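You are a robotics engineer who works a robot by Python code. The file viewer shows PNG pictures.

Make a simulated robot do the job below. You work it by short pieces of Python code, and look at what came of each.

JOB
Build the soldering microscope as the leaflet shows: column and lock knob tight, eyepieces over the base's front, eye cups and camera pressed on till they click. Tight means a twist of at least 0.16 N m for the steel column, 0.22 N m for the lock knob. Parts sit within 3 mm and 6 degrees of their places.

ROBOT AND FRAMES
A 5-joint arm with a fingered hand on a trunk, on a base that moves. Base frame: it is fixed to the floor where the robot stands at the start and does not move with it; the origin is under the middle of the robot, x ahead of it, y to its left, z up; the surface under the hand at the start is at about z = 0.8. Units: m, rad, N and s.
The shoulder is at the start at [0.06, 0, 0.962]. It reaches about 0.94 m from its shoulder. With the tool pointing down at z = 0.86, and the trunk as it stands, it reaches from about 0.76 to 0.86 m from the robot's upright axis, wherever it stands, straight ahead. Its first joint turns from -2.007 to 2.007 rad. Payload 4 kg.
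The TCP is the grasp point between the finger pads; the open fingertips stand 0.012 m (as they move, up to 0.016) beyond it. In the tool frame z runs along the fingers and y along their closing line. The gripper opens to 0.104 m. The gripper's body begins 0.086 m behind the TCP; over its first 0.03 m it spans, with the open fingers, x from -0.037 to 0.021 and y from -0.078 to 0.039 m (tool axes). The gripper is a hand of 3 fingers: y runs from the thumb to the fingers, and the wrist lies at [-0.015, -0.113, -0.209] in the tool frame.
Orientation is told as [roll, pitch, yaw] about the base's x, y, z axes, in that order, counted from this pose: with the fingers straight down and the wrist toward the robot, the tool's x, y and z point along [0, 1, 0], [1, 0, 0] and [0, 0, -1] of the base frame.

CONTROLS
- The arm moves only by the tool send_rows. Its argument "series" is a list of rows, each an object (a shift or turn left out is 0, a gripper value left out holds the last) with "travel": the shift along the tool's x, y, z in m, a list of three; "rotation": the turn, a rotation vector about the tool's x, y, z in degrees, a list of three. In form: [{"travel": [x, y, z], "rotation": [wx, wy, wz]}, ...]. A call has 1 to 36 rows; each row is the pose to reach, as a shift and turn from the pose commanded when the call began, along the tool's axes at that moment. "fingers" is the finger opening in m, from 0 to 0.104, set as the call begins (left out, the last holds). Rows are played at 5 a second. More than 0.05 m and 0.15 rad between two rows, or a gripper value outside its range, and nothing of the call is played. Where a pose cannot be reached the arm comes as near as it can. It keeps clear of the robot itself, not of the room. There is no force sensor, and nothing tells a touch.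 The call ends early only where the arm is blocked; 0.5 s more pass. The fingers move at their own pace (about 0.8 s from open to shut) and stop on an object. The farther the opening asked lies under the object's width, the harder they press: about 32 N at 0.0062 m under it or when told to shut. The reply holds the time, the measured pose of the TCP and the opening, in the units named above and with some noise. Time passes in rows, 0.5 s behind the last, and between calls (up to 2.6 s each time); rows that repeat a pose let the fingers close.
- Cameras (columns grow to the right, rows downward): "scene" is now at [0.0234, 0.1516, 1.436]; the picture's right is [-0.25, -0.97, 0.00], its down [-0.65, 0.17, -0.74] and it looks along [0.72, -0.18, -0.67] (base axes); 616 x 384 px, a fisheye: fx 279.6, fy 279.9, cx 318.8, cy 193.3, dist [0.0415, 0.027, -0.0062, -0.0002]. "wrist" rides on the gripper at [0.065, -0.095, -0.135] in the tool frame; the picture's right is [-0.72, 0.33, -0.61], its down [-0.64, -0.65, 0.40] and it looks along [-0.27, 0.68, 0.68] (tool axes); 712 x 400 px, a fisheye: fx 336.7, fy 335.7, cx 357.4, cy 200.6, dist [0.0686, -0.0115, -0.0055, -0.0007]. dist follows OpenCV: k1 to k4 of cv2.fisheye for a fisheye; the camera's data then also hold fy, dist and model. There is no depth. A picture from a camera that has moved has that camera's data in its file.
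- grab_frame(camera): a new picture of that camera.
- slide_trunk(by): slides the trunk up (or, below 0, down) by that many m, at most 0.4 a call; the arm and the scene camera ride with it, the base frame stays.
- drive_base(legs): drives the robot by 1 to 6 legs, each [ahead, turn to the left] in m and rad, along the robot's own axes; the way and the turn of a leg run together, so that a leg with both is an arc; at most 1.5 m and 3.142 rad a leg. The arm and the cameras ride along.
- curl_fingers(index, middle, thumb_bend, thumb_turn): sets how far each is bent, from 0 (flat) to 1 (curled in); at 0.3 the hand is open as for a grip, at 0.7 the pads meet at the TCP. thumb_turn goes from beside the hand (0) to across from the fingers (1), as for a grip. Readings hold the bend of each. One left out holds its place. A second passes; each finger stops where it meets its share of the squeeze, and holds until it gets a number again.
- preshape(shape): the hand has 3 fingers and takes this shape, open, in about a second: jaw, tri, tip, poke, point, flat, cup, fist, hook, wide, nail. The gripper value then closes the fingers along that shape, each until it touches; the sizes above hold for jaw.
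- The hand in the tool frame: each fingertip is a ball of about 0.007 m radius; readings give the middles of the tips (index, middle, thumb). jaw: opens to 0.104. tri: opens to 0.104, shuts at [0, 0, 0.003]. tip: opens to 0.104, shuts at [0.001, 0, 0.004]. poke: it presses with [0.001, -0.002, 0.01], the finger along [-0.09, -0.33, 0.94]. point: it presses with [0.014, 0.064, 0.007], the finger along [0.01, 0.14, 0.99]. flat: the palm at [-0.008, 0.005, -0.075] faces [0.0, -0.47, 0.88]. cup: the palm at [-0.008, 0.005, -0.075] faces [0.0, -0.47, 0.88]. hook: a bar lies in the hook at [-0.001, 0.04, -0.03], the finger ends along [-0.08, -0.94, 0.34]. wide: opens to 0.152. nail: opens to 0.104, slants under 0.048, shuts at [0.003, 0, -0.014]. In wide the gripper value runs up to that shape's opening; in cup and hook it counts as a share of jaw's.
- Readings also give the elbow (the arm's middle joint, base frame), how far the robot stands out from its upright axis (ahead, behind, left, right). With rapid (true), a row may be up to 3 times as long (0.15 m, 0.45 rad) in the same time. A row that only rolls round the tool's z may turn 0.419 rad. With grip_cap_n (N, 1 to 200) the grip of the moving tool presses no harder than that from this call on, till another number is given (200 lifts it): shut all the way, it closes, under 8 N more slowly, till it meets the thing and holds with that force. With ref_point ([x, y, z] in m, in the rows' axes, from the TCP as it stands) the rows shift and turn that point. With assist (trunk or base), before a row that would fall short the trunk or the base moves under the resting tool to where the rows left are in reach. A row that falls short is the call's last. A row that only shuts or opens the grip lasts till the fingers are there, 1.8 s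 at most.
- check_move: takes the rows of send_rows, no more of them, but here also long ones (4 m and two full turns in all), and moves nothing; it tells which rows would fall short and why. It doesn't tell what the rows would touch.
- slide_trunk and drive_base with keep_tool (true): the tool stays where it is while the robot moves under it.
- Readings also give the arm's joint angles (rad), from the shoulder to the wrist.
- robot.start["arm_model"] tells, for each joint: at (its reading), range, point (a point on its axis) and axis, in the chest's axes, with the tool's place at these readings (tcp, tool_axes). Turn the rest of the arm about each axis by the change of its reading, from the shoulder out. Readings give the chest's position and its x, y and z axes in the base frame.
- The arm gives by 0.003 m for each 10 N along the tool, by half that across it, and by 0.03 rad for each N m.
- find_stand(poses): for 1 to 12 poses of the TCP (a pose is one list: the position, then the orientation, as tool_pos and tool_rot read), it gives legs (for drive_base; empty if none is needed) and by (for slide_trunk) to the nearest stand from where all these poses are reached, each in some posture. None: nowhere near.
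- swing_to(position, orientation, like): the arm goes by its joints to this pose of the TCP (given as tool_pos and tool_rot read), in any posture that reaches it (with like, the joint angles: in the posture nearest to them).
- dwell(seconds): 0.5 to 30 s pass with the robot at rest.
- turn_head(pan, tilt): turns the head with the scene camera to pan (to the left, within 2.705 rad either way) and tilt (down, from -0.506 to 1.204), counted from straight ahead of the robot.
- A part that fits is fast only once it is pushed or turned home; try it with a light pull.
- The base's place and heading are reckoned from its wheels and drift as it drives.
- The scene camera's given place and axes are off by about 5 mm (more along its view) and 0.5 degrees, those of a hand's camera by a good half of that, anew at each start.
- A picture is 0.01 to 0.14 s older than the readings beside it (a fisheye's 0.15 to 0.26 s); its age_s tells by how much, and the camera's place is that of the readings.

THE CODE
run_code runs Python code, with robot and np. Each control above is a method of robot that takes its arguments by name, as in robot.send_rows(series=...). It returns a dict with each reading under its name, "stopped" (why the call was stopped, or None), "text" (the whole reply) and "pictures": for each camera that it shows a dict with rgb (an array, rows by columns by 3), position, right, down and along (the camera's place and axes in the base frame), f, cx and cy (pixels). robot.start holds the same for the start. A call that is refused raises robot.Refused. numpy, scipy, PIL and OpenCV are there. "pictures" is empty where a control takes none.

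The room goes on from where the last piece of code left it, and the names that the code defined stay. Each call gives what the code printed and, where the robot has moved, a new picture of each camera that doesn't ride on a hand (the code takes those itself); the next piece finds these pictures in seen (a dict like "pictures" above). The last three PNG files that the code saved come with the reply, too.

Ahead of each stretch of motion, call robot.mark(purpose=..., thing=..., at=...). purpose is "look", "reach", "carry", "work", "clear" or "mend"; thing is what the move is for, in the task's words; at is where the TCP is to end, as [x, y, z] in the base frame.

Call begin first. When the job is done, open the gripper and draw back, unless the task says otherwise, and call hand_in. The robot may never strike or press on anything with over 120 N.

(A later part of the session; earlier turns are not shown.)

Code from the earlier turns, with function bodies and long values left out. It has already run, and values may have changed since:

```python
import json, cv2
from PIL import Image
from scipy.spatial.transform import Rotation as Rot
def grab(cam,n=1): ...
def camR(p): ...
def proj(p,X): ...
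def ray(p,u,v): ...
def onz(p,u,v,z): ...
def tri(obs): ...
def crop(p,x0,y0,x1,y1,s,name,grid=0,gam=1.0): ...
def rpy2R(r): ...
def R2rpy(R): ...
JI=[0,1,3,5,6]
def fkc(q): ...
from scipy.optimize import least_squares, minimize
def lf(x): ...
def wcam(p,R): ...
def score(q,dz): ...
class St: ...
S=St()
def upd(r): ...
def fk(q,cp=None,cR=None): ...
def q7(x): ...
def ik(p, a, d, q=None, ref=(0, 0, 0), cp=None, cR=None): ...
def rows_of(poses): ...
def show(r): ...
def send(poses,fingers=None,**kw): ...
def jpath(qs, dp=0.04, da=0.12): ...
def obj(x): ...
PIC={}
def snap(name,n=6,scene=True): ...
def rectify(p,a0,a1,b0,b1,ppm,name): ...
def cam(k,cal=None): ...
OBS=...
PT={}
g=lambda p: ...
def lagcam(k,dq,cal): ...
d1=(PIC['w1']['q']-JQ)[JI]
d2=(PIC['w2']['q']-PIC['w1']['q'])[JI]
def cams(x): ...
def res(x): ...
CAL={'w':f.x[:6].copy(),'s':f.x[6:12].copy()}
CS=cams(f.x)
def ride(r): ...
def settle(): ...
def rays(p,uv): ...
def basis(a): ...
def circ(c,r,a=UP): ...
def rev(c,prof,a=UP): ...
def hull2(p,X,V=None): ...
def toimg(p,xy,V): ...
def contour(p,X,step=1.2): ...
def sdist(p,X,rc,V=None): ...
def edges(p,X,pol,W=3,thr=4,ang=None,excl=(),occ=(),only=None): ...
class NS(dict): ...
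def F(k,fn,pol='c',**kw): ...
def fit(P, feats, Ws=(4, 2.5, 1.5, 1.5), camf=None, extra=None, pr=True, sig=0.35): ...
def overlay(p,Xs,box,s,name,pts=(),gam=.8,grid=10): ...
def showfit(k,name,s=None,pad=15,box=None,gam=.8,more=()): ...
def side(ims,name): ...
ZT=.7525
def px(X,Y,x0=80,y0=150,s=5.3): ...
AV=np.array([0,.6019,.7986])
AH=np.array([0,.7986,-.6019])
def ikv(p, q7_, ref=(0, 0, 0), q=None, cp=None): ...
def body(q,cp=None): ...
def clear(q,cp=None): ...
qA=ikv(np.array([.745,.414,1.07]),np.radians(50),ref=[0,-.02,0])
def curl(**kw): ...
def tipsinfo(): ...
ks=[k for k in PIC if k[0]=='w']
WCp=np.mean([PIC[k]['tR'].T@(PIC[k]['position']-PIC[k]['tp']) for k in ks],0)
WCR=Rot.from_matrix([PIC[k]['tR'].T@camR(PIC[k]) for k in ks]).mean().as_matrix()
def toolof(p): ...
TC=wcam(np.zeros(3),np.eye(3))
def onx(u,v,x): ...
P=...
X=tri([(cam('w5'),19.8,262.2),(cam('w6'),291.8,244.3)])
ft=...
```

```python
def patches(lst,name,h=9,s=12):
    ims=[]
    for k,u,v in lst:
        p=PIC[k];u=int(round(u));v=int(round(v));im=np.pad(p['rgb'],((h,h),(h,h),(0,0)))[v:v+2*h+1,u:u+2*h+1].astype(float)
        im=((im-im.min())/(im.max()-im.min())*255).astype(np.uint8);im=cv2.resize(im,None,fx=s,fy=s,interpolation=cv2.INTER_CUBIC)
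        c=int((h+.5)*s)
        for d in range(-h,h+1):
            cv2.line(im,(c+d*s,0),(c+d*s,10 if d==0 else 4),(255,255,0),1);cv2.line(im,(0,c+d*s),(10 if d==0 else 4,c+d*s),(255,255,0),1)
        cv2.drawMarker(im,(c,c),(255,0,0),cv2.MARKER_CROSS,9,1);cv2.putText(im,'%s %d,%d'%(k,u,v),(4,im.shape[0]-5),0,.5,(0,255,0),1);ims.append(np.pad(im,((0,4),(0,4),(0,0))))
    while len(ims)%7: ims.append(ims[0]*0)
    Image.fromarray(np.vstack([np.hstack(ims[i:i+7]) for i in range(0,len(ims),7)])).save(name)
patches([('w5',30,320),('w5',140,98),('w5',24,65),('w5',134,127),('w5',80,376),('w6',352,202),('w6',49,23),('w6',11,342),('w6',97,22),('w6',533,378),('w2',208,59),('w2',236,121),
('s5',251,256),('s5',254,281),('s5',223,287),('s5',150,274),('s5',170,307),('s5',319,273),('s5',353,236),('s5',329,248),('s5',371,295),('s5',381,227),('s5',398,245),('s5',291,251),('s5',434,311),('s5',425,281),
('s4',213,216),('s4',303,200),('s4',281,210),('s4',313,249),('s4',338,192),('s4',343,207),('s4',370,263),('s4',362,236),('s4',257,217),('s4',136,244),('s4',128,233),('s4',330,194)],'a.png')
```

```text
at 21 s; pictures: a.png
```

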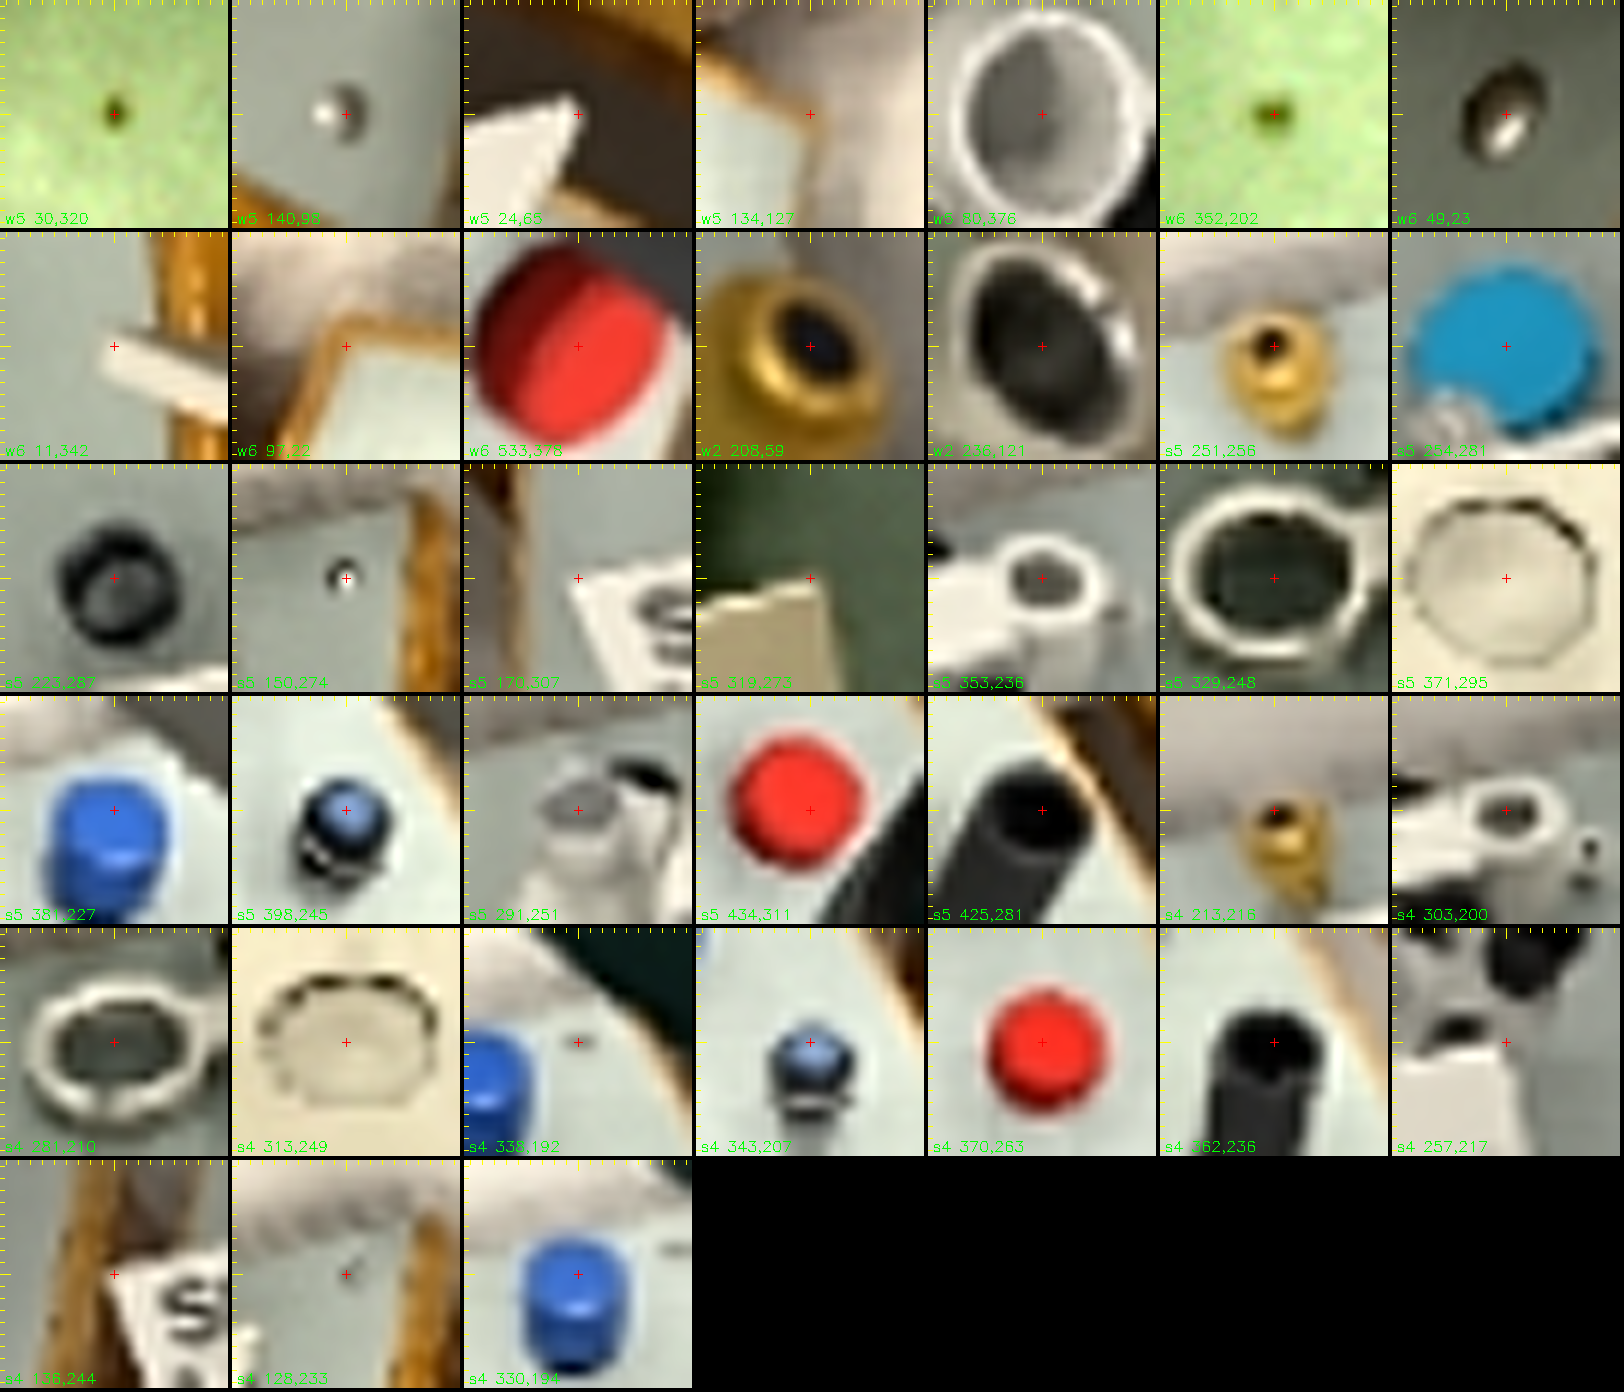

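```python
def add(n,**kw): OBS.setdefault(n,{}).update(kw)
add('spotC',w5=(30,319.9),w6=(352,202.1));add('screwL',w5=(139.6,98),w6=(48.8,22.9),s5=(149.8,274),s4=(128.3,232.7))
add('TL',w5=(24.2,63.6),w6=(10,343.3),s5=(169.2,307.2),s4=(135.4,243.4),w3b=(309.8,16.3));add('TR',s5=(319.8,273.1),s4=(256.8,217.3),w3b=(308.5,347.3));add('BR',w3b=(52.4,329.4));add('BL',w3b=(113.7,29.2))
add('tblBL',w5=(135,127),w6=(96.2,20))
add('photo',w5=(80.4,376),w2=(236.4,120.8),s5=(291,251));add('brass',w5=(100.8,286.9),w6=(331.1,99.1),w2=(208.3,58.6),s5=(250.7,255.8),s4=(213,216.3))
add('plate',w5=(49.8,275.7),w6=(303,167.9),s5=(253.9,280.9));add('ep2',w5=(12.2,221.6),w6=(232.6,225.7));add('col',w5=(19.5,262.1),w6=(291.3,244.3))
add('knob',w6=(534.2,379.2),s5=(433.1,310),s4=(370.5,263.1));add('collar',s5=(353.3,236.2),s4=(303.1,200.4));add('ring',s5=(328.8,247.5),s4=(281.3,210.5));add('recess',s5=(370.7,295.3),s4=(313.1,248.8))
add('camtop',s5=(380.9,227.8),s4=(329.8,194.2));add('ep1',s5=(398.1,245),s4=(343.1,207.5));add('tube',s5=(424.8,280.7),s4=(361.8,236.3));add('screw',s4=(338.1,192))
OLD=['w0','w1','w2','w3b','s0','s4']
def shift(p,d):
    D=Rot.from_euler('z',d[2]).as_matrix();o=np.array([.75,.1,0]);M=D@camR(p);p=dict(p);p.update(position=o+D@(p['position']-o)+[d[0],d[1],0],right=M[:,0],down=M[:,1],along=M[:,2]);return p
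def cams(x,keys):
    cal={'w':x[:6],'s':x[6:12]};cs={k:cam(k,cal) for k in keys}
    cs['w1']=lagcam('w1',d1*x[12]+x[14:19],cal);cs['w2']=lagcam('w2',d2*x[13]+x[19:24],cal)
    for k in OLD: cs[k]=shift(cs[k],x[25:28])
    return cs
def bundle(intr=False):
    global CAL,CS,XB
    names=list(OBS);keys=sorted({k for n in names for k in OBS[n]});X0=np.array([tri([(cam(k),*uv) for k,uv in OBS[n].items()])[0] for n in names])
    idx={k:[i for i,n in enumerate(names) if k in OBS[n]] for k in keys};UV={k:np.array([OBS[names[i]][k] for i in idx[k]]) for k in keys}
    wt={k:np.array([.8 if names[i] in('TL','TR','BL','BR','tblBL','rodtop') else .3 for i in idx[k]])[:,None] for k in keys}
    flat=[i for i,n in enumerate(names) if n.startswith('spot') or n=='screw']
    def res(x):
        X=x[31:].reshape(-1,3);cs=cams(x,keys)
        if intr:
            for k in keys:
                if k[0]=='w': c=cs[k];c['f']*=1+x[28];c['fy']*=1+x[28];c['cx']+=x[29]*337;c['cy']+=x[30]*337
        return np.r_[np.concatenate([((proj(cs[k],X[idx[k]])-UV[k])/wt[k]).ravel() for k in keys]),(X[flat,2]-x[24])/.0007,x[:3]/.003,x[3:6]/.005,x[6:9]/.005,x[9:12]/.009,x[14:24]/.002,x[25:28]/.01,x[28:31]/.005]
    f=least_squares(res,np.r_[np.zeros(12),.04,.03,np.zeros(10),.7525,np.zeros(6),X0.ravel()],loss='soft_l1',x_scale=.001)
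    sd=np.sqrt(np.diag(np.linalg.inv(f.jac.T@f.jac)));print('cost',f.cost,'w',f.x[:6],sd[:6],'\ns',f.x[6:12],sd[6:12],'\n',f.x[12:31],sd[24])
    if intr: return
    CAL={'w':f.x[:6].copy(),'s':f.x[6:12].copy()};CS=cams(f.x,keys);XB=f.x
    for n in names:
        X=f.x[31:].reshape(-1,3)[names.index(n)];PT[n]=X;print(n,X,np.array([proj(CS[k],X)[0]-uv for k,uv in OBS[n].items()]).round(1).ravel())
bundle(True);bundle()
```

```text
cost 37.10139976616185 w [ 0.0016 -0.0011 -0.0051  0.0011 -0.0008 -0.0024] [0.0021 0.0014 0.0023 0.0035 0.0027 0.0016] 
s [-0.0002  0.0029 -0.0042 -0.0071 -0.0002 -0.003 ] [0.0023 0.0028 0.0016 0.0022 0.0022 0.0017] 
 [ 0.0444  0.0138  0.0007 -0.0001  0.0011  0.001   0.0062 -0.0132 -0.001  -0.0003  0.0026  0.0026  0.7585  0.0019 -0.0038 -0.0008 -0.001   0.0005  0.0035] 0.0030202191683250815
cost 37.59803653045273 w [ 0.0019 -0.0016 -0.006   0.0038 -0.0012 -0.002 ] [0.002  0.0013 0.0017 0.0021 0.0014 0.0016] 
s [-0.0006  0.0028 -0.0044 -0.007   0.0002 -0.0028] [0.0022 0.0028 0.0015 0.0021 0.0021 0.0016] 
 [ 0.0445  0.0136  0.0007 -0.0001  0.0011  0.001   0.0061 -0.0133 -0.0011 -0.0004  0.0028  0.0026  0.759   0.002  -0.0037 -0.0013 -0.      0.      0.    ] 0.003033074190680008
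collar [ 0.9178 -0.0066  0.8061] [ 0.  -0.1 -0.1  0.  -0.2  0.2  0.1 -0.   0.1 -0.3]
lug [ 0.9211 -0.0382  0.7771] [ 0.  -0.1 -0.1  0. ]
ring [0.9068 0.0985 0.7789] [-0.   0.  -0.   0.2 -0.1  0.  -0.1 -0.1 -0.1 -0.5]
rodtop [ 0.7999 -0.0321  0.8766] [-0.2  0.6  0.5 -0.2 -0.3 -0.1]
studtop [ 0.7649 -0.0221  0.8022] [-0.1  0.1  0.1 -0.1]
recess [0.6648 0.0068 0.7773] [-0.1  0.   0.  -0.1  0.   0.1  0.2 -0.2  0.3 -0.1]
spotA [0.8251 0.065  0.759 ] [ 0.   0.1  0.  -0.1]
spotB [0.7927 0.1521 0.7589] [-0.2  0.1  0.3 -0. ]
screw [ 0.9795 -0.194   0.759 ] [-0.  -0.  -0.  -0.1  0.1  0.1  0.1  0. ]
ep1 [ 0.8316 -0.1689  0.8026] [ 0.  -0.3 -0.2  0.2  0.   0.2  0.1 -0.1  0.1  0. ]
tube [ 0.6357 -0.1796  0.8333] [-0.1  0.2  0.9 -0.5  0.2  0.2 -0.4  0.5 -0.3 -0.1]
knob [ 0.5427 -0.1906  0.7746] [-0.   0.  -0.  -0.   0.2  0.1  0.1 -0.   0.  -0.1  0.   0. ]
camtop [ 0.9372 -0.1368  0.7957] [ 0.  -0.   0.   0.1 -0.2 -0.1  0.   0.3 -0.2 -0.1]
TR [0.6558 0.1956 1.0256] [-0.4  1.2 -0.6  0.1  0.8 -1.5  0.6 -0.4 -0.2 -0.9]
BR [0.5102 0.1843 0.7556] [ 0.3 -0.2 -0.  -0.1]
TL [0.6259 0.6146 1.025 ] [-0.1 -0.  -0.   0.3 -1.5  0.5 -0.8 -0.1  0.2 -0.3 -0.2  0.1]
BL [0.4761 0.6036 0.7652] [-0.4 -0.2 -0.2  0.1]
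tubeL [0.8027 0.2183 0.8703] [ 0.1 -0.2 -0.2  0.1]
tubeR [0.8598 0.188  0.8661] [ 0.1  0.  -0.1  0.  -0.1 -0.3]
spotC [0.7971 0.3243 0.7589] [ 0. -0.  0.  0.]
screwL [0.9053 0.8264 0.7969] [ 0.1  0.  -0.1  0.1 -0.1 -0.2  0.2  0.5]
tblBL [0.9406 0.7829 0.7461] [-0.3  0.3 -0.2 -0.2]
photo [0.856  0.2527 0.8761] [-0.1 -0.1 -0.   0.  -0.  -0.6]
brass [0.9177 0.4063 0.8003] [-0.   0.2 -0.1  0.   0.2 -0.  -0.   0.2  0.1  0.2]
plate [0.8217 0.409  0.7709] [ 0.  -0.1  0.2 -0.  -0.3  0.3]
ep2 [0.724  0.4768 0.8041] [-0. -0.  0. -0.]
col [0.7341 0.411  0.8823] [-0.  -0.1  0.1 -0. ]
at 21 s; pictures: none, as the robot has not moved
```

```python
ZT=.759
robot.mark(purpose='reach',thing='steel column',at=[.734,.411,.87])
r=robot.preshape(shape='hook');upd(r);tipsinfo();print(r['text'])
w=snap('7',6);crop(PIC['s7'],200,200,280,275,12,'a.png',10,gam=.7);
```

```text
t 23.1 bend [0.57, 0.48, 0.74, 0.15] open 0.04 tips [[0.0081, 0.035, -0.0143], [-0.0114, 0.0401, -0.0073], [0.0492, 0.0494, -0.0436]] h [0.0366 0.0364 0.0657] v [ 0.0096  0.0183 -0.0051]
t: 23.1
tool_pos: [0.7601, 0.4073, 1.0606]
tool_rot: [-0.004, 0.647, -0.408]
opening: 0.04
shape: hook
bend: [0.57, 0.48, 0.74, 0.15]
fingertips: [[0.0081, 0.035, -0.0143], [-0.0114, 0.0401, -0.0073], [0.0492, 0.0494, -0.0436]]
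joint angles: [-0.457, 0.588, 0.0, 1.602, 0.0, 0.955, 0.876]
elbow: [0.5107, 0.2402, 1.4709]
trunk travel left (down, up): [-0.722, 0.268]
robot x, y, heading: [0.2531, 0.1411, 0.014]
stands out: [0.599, 0.286, 0.34, 0.326]
chest position: [0.2527, 0.1413, 1.2091]
chest axes: [[0.9999, 0.0115, 0.0], [-0.0115, 0.9999, -0.0002], [0.0, 0.0002, 1.0]]
head pan, tilt: [-0.25, 0.738]
at 23 s; pictures: scene, w.png, a.png
```

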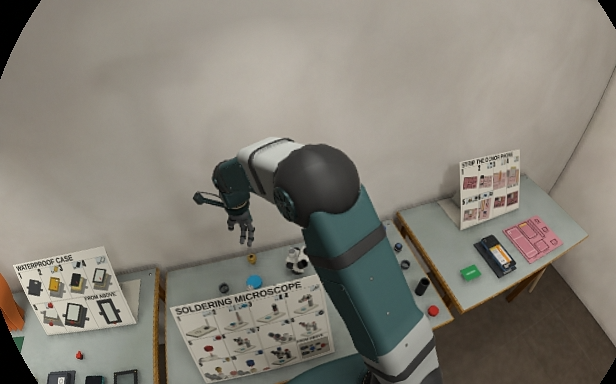

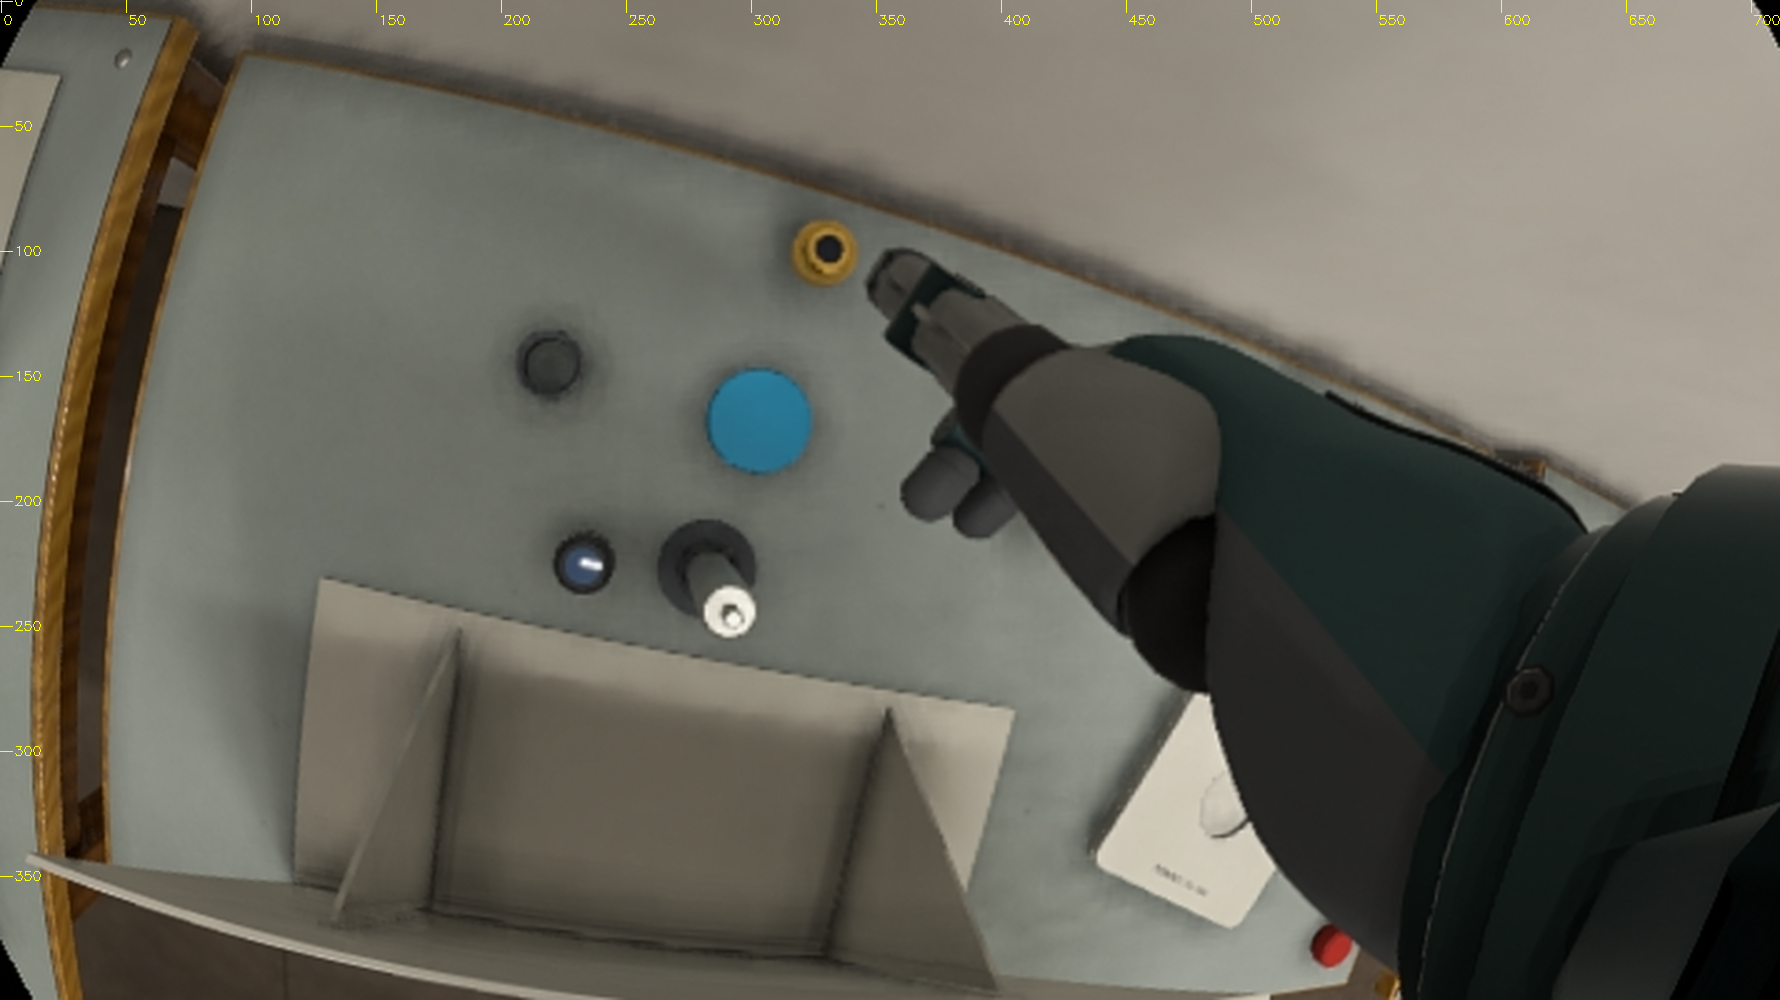

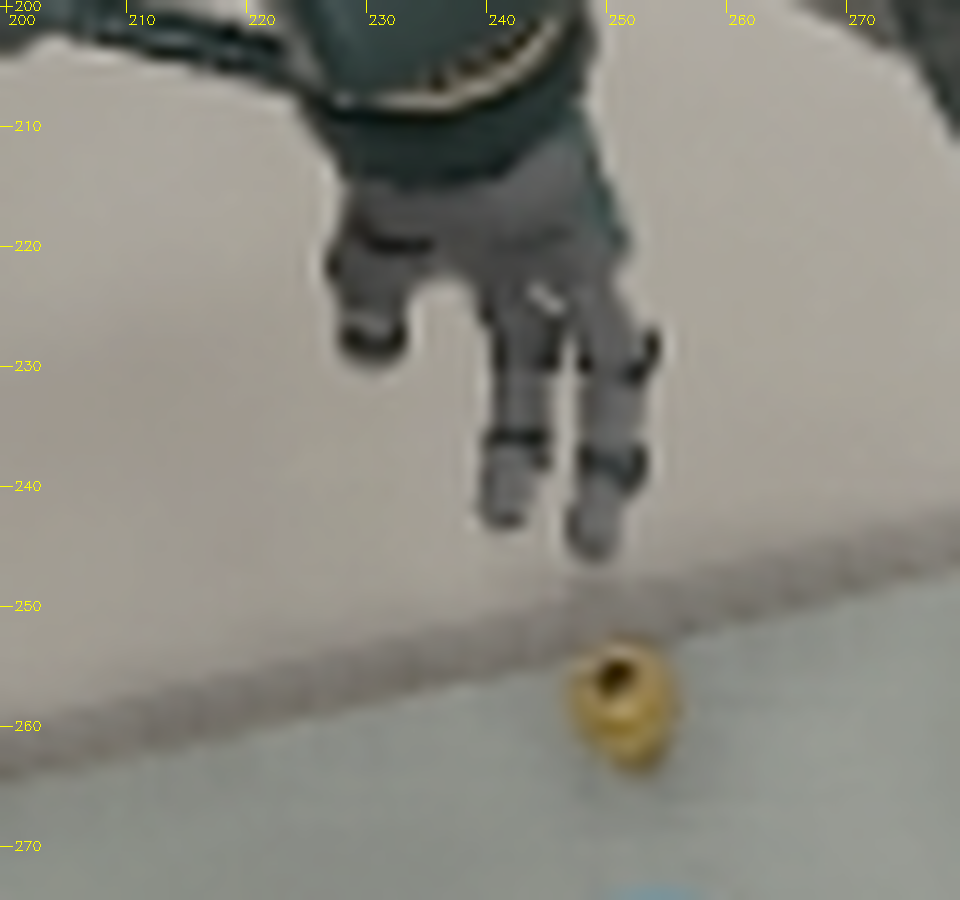

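```python
def hv(h,v,x=0.): return np.array([x,0,0])+h*AH+v*AV
COL=PT['col'].copy()
ref=hv(.016,0,-.001)
for r7 in (20,35,50,65):print(r7,clear(ikv(COL-[0,0,.008],np.radians(r7),ref)))
qB=ikv(COL+[0,0,.075],np.radians(45),ref);qc,_=ik(S.Cp,[0,0,1],S.CR[:,2])
def qcmd():
    f=least_squares(lambda x:(lambda P,R:np.r_[P-S.Cp,.2*Rot.from_matrix(R@S.CR.T).as_rotvec()])(*fk(q7(x))),S.q[JI]);return q7(f.x)
send(jpath([qcmd(),qB],dp=.03),fingers=.085);tipsinfo()
curl(thumb_turn=1,thumb_bend=.55);settle();tipsinfo()
w=snap('8',8);crop(PIC['s8'],200,220,280,300,12,'a.png',10,gam=.7);
```

```text
20 leaflet 0.044 cam | wall 0.141 palm
35 leaflet 0.061 cam | wall 0.143 palm
50 leaflet 0.056 wrist | wall 0.149 palm
65 leaflet 0.051 wrist | wall 0.157 palm
t 24.7 stop None pos [0.7179, 0.4176, 0.9593] rpy [0.001, 0.645, -0.267] open 0.0327 bend [0.72, 0.67, 0.78, 0.13] q [-0.513, 0.702, 0.0, 1.751, 0.0, 0.688, 0.792] chest [0.2528, 0.1413, 1.2091] xyh [0.2531, 0.1411, 0.014]
  err mm [-1.   1.5  2. ] deg [ 0.03 -0.06 -0.17]
t 24.7 bend [0.72, 0.67, 0.78, 0.13] open 0.0327 tips [[0.0081, 0.0238, -0.0206], [-0.0106, 0.0264, -0.0153], [0.0492, 0.0483, -0.0415]] h [0.0314 0.0303 0.0636] v [-0.0021  0.0037 -0.0041]
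t 26.0 None bend [0.72, 0.67, 0.72, 0.18] open 0.0574 tips [[0.0081, 0.0238, -0.0206], [-0.0106, 0.0264, -0.0153], [0.0758, 0.0, -0.0296]] h [0.0314 0.0303 0.0178] v [-0.0021  0.0037 -0.0236]
t 26.5 bend [0.72, 0.67, 0.41, 0.19] open 0.0693 tips [[0.0081, 0.0238, -0.0206], [-0.0106, 0.0264, -0.0153], [0.0813, -0.0173, -0.0307]] h [0.0314 0.0303 0.0047] v [-0.0021  0.0037 -0.0349]
at 27 s; pictures: scene, w.png, a.png
```

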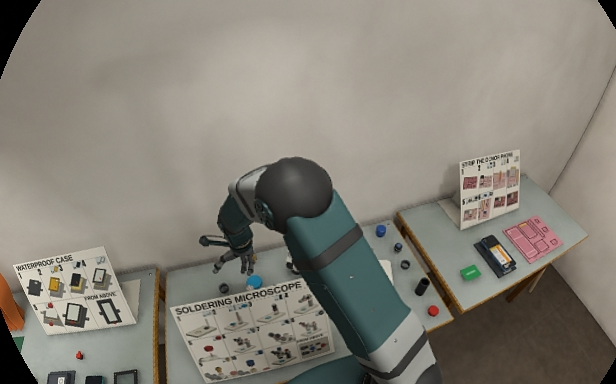

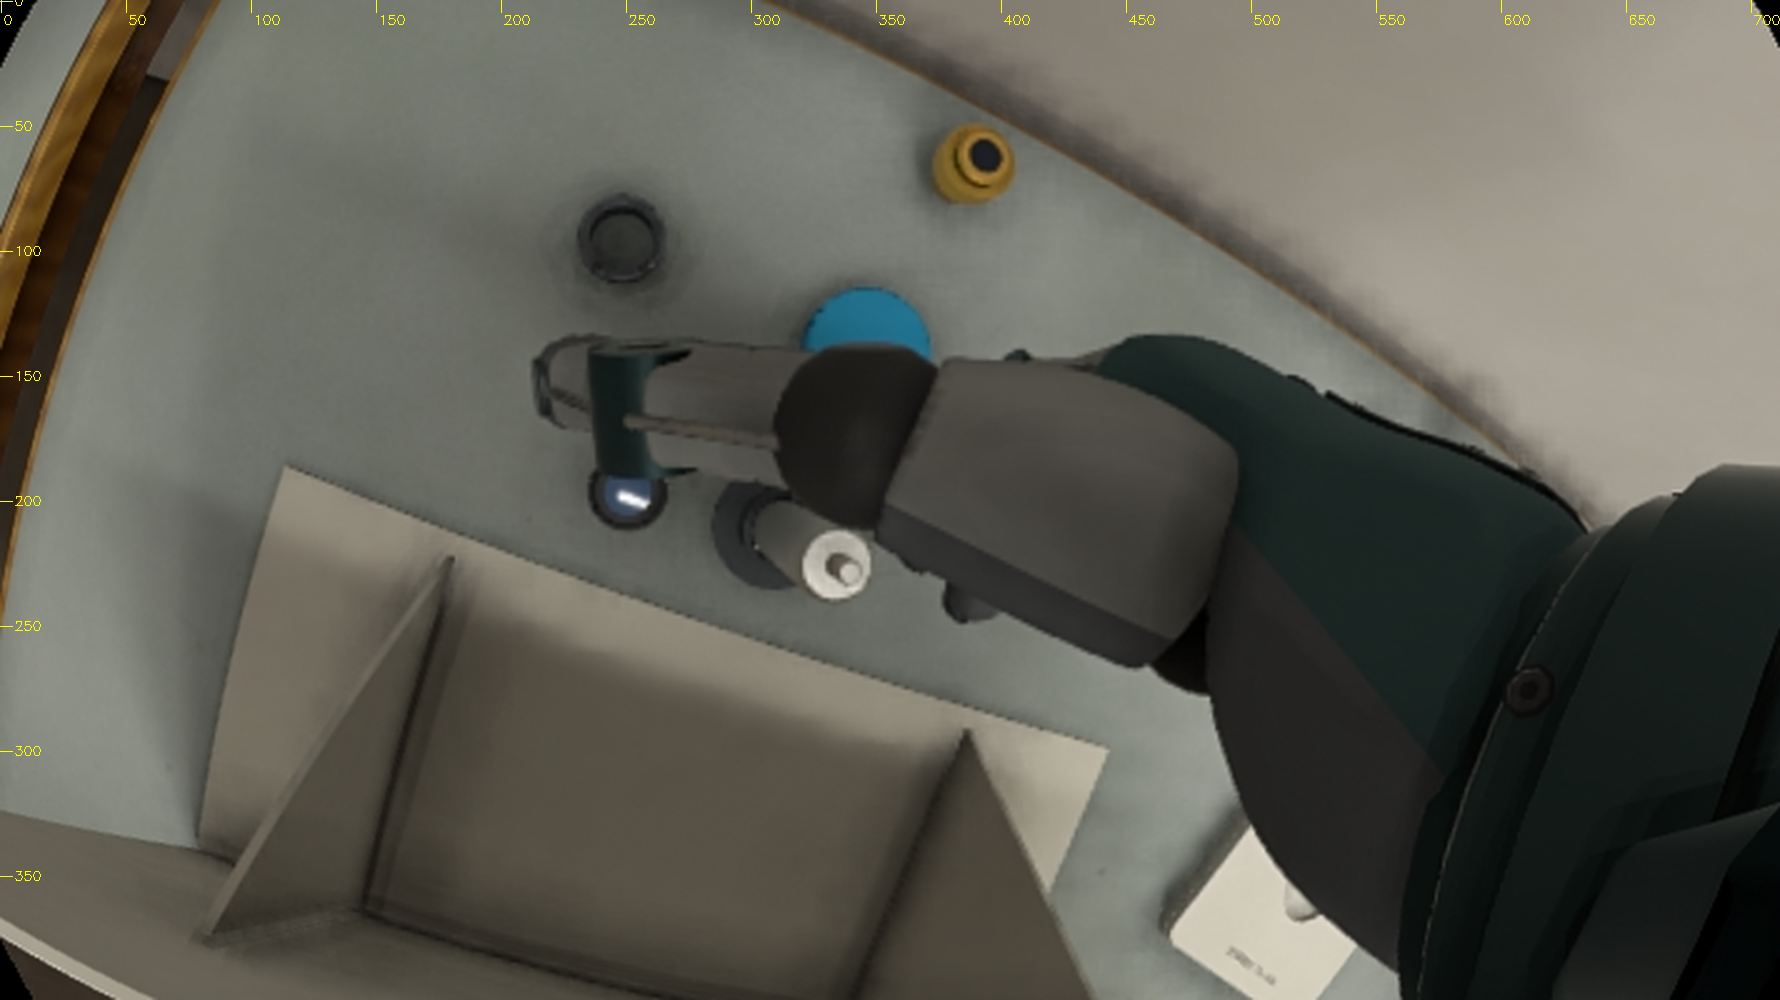

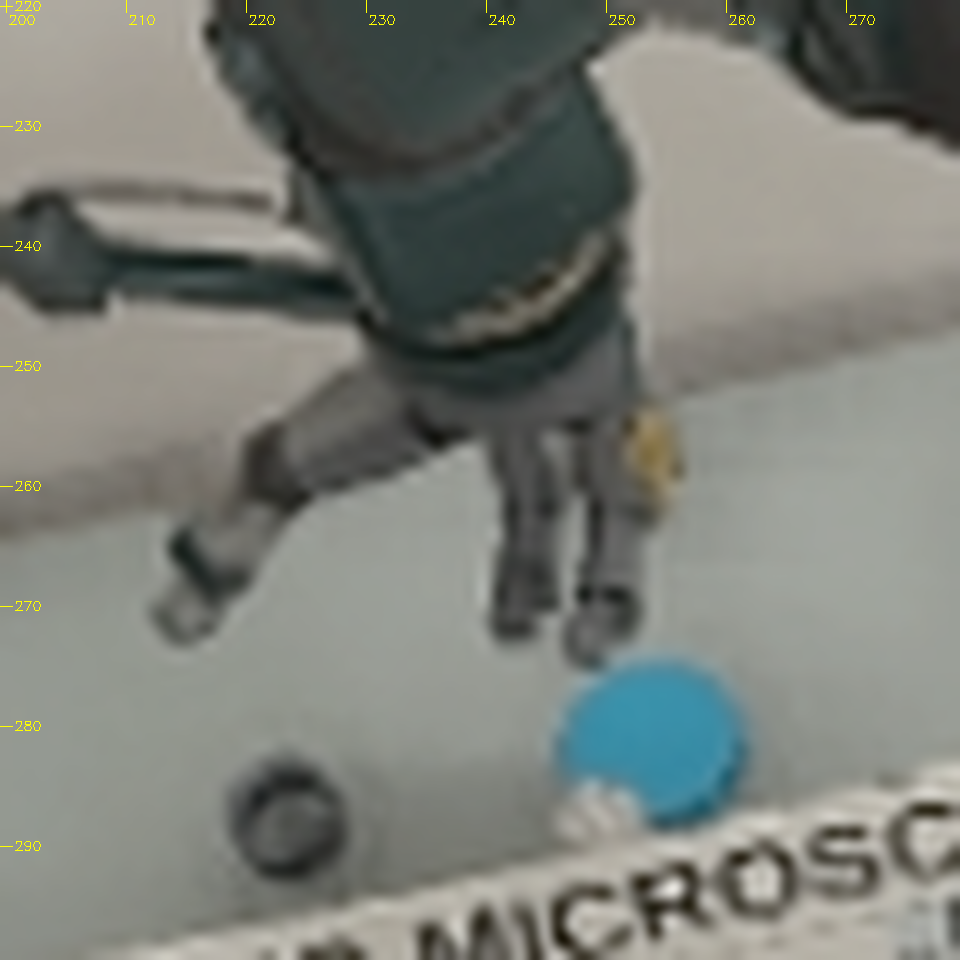

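```python
upd(robot.dwell(seconds=1.5));tipsinfo()
w=snap('8',8)
```

```text
t 28.0 bend [0.72, 0.67, 0.42, 0.29] open 0.0643 tips [[0.0081, 0.0238, -0.0206], [-0.0106, 0.0264, -0.0153], [0.0727, -0.0218, -0.0223]] h [ 0.0314  0.0303 -0.004 ] v [-0.0021  0.0037 -0.0309]
at 28 s; pictures: scene, w.png
```

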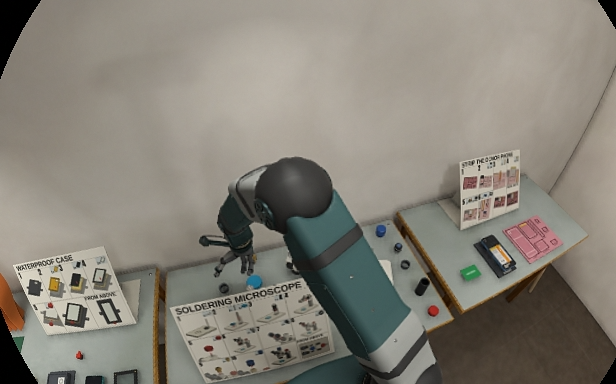

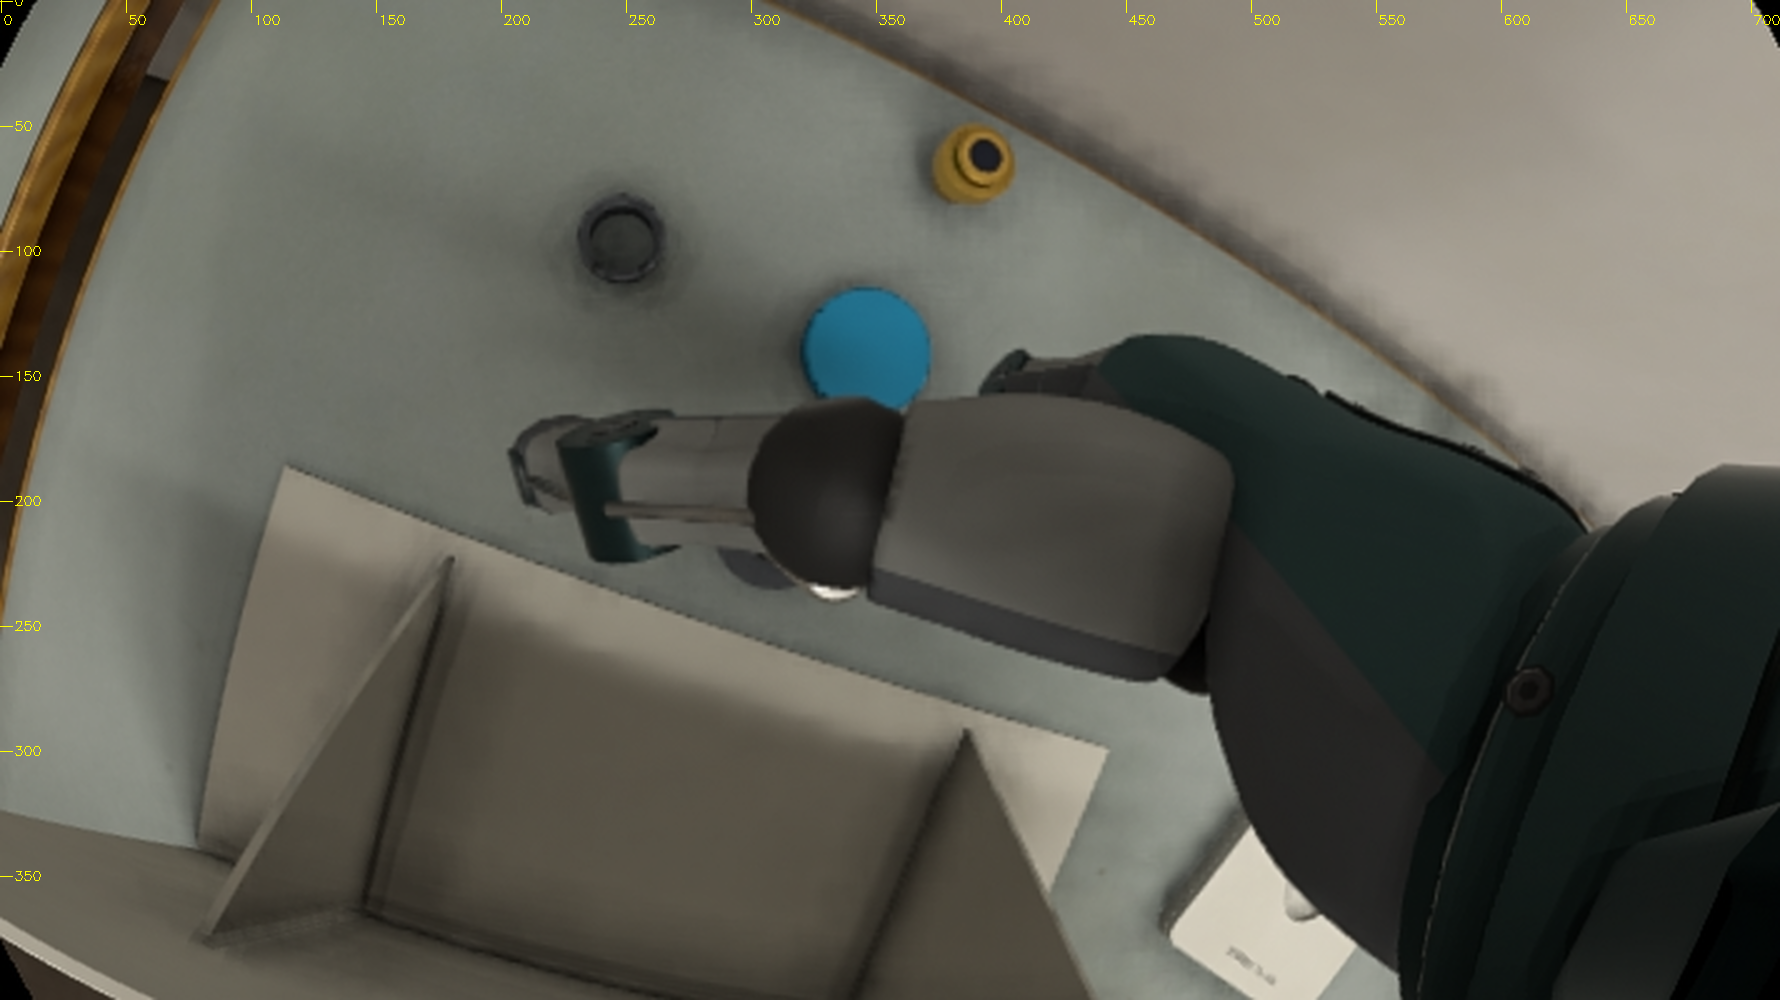

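```python
r=curl(thumb_turn=1,thumb_bend=.55);print(r['text'])
settle();tipsinfo()
```

```text
t 29.3 None bend [0.72, 0.67, 0.56, 0.53] open 0.0603 tips [[0.0081, 0.0238, -0.0206], [-0.0106, 0.0264, -0.0153], [0.0664, -0.0245, -0.0156]] h [ 0.0314  0.0303 -0.0102] v [-0.0021  0.0037 -0.0272]
t: 29.3
tool_pos: [0.7177, 0.4179, 0.9593]
tool_rot: [0.001, 0.645, -0.267]
opening: 0.0603
shape: fingers
bend: [0.72, 0.67, 0.56, 0.53]
fingertips: [[0.0081, 0.0238, -0.0206], [-0.0106, 0.0264, -0.0153], [0.0664, -0.0245, -0.0156]]
joint angles: [-0.513, 0.702, 0.0, 1.751, 0.0, 0.688, 0.794]
elbow: [0.5278, 0.2643, 1.4459]
trunk travel left (down, up): [-0.722, 0.268]
robot x, y, heading: [0.2531, 0.1411, 0.014]
stands out: [0.556, 0.286, 0.352, 0.326]
chest position: [0.2527, 0.1413, 1.2091]
chest axes: [[0.9999, 0.0115, 0.0], [-0.0115, 0.9999, -0.0002], [0.0, 0.0002, 1.0]]
head pan, tilt: [-0.25, 0.738]
t 29.8 bend [0.72, 0.67, 0.55, 0.74] open 0.0488 tips [[0.0081, 0.0238, -0.0206], [-0.0106, 0.0264, -0.0153], [0.0371, -0.0287, -0.0019]] h [ 0.0314  0.0303 -0.0218] v [-0.0021  0.0037 -0.0188]
at 30 s; pictures: scene
```

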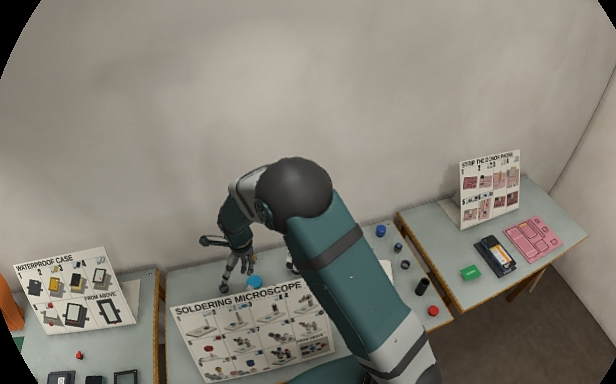

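```python
upd(robot.dwell(seconds=1.0));tipsinfo()
w=snap('8',10);crop(w,220,30,420,300,6,'a.png',10,gam=.7);
```

```text
t 30.8 bend [0.72, 0.67, 0.55, 1.0] open 0.0421 tips [[0.0081, 0.0238, -0.0206], [-0.0106, 0.0264, -0.0153], [-0.0003, -0.0283, 0.0032]] h [ 0.0314  0.0303 -0.0245] v [-0.0021  0.0037 -0.0145]
at 31 s; pictures: scene, w.png, a.png
```

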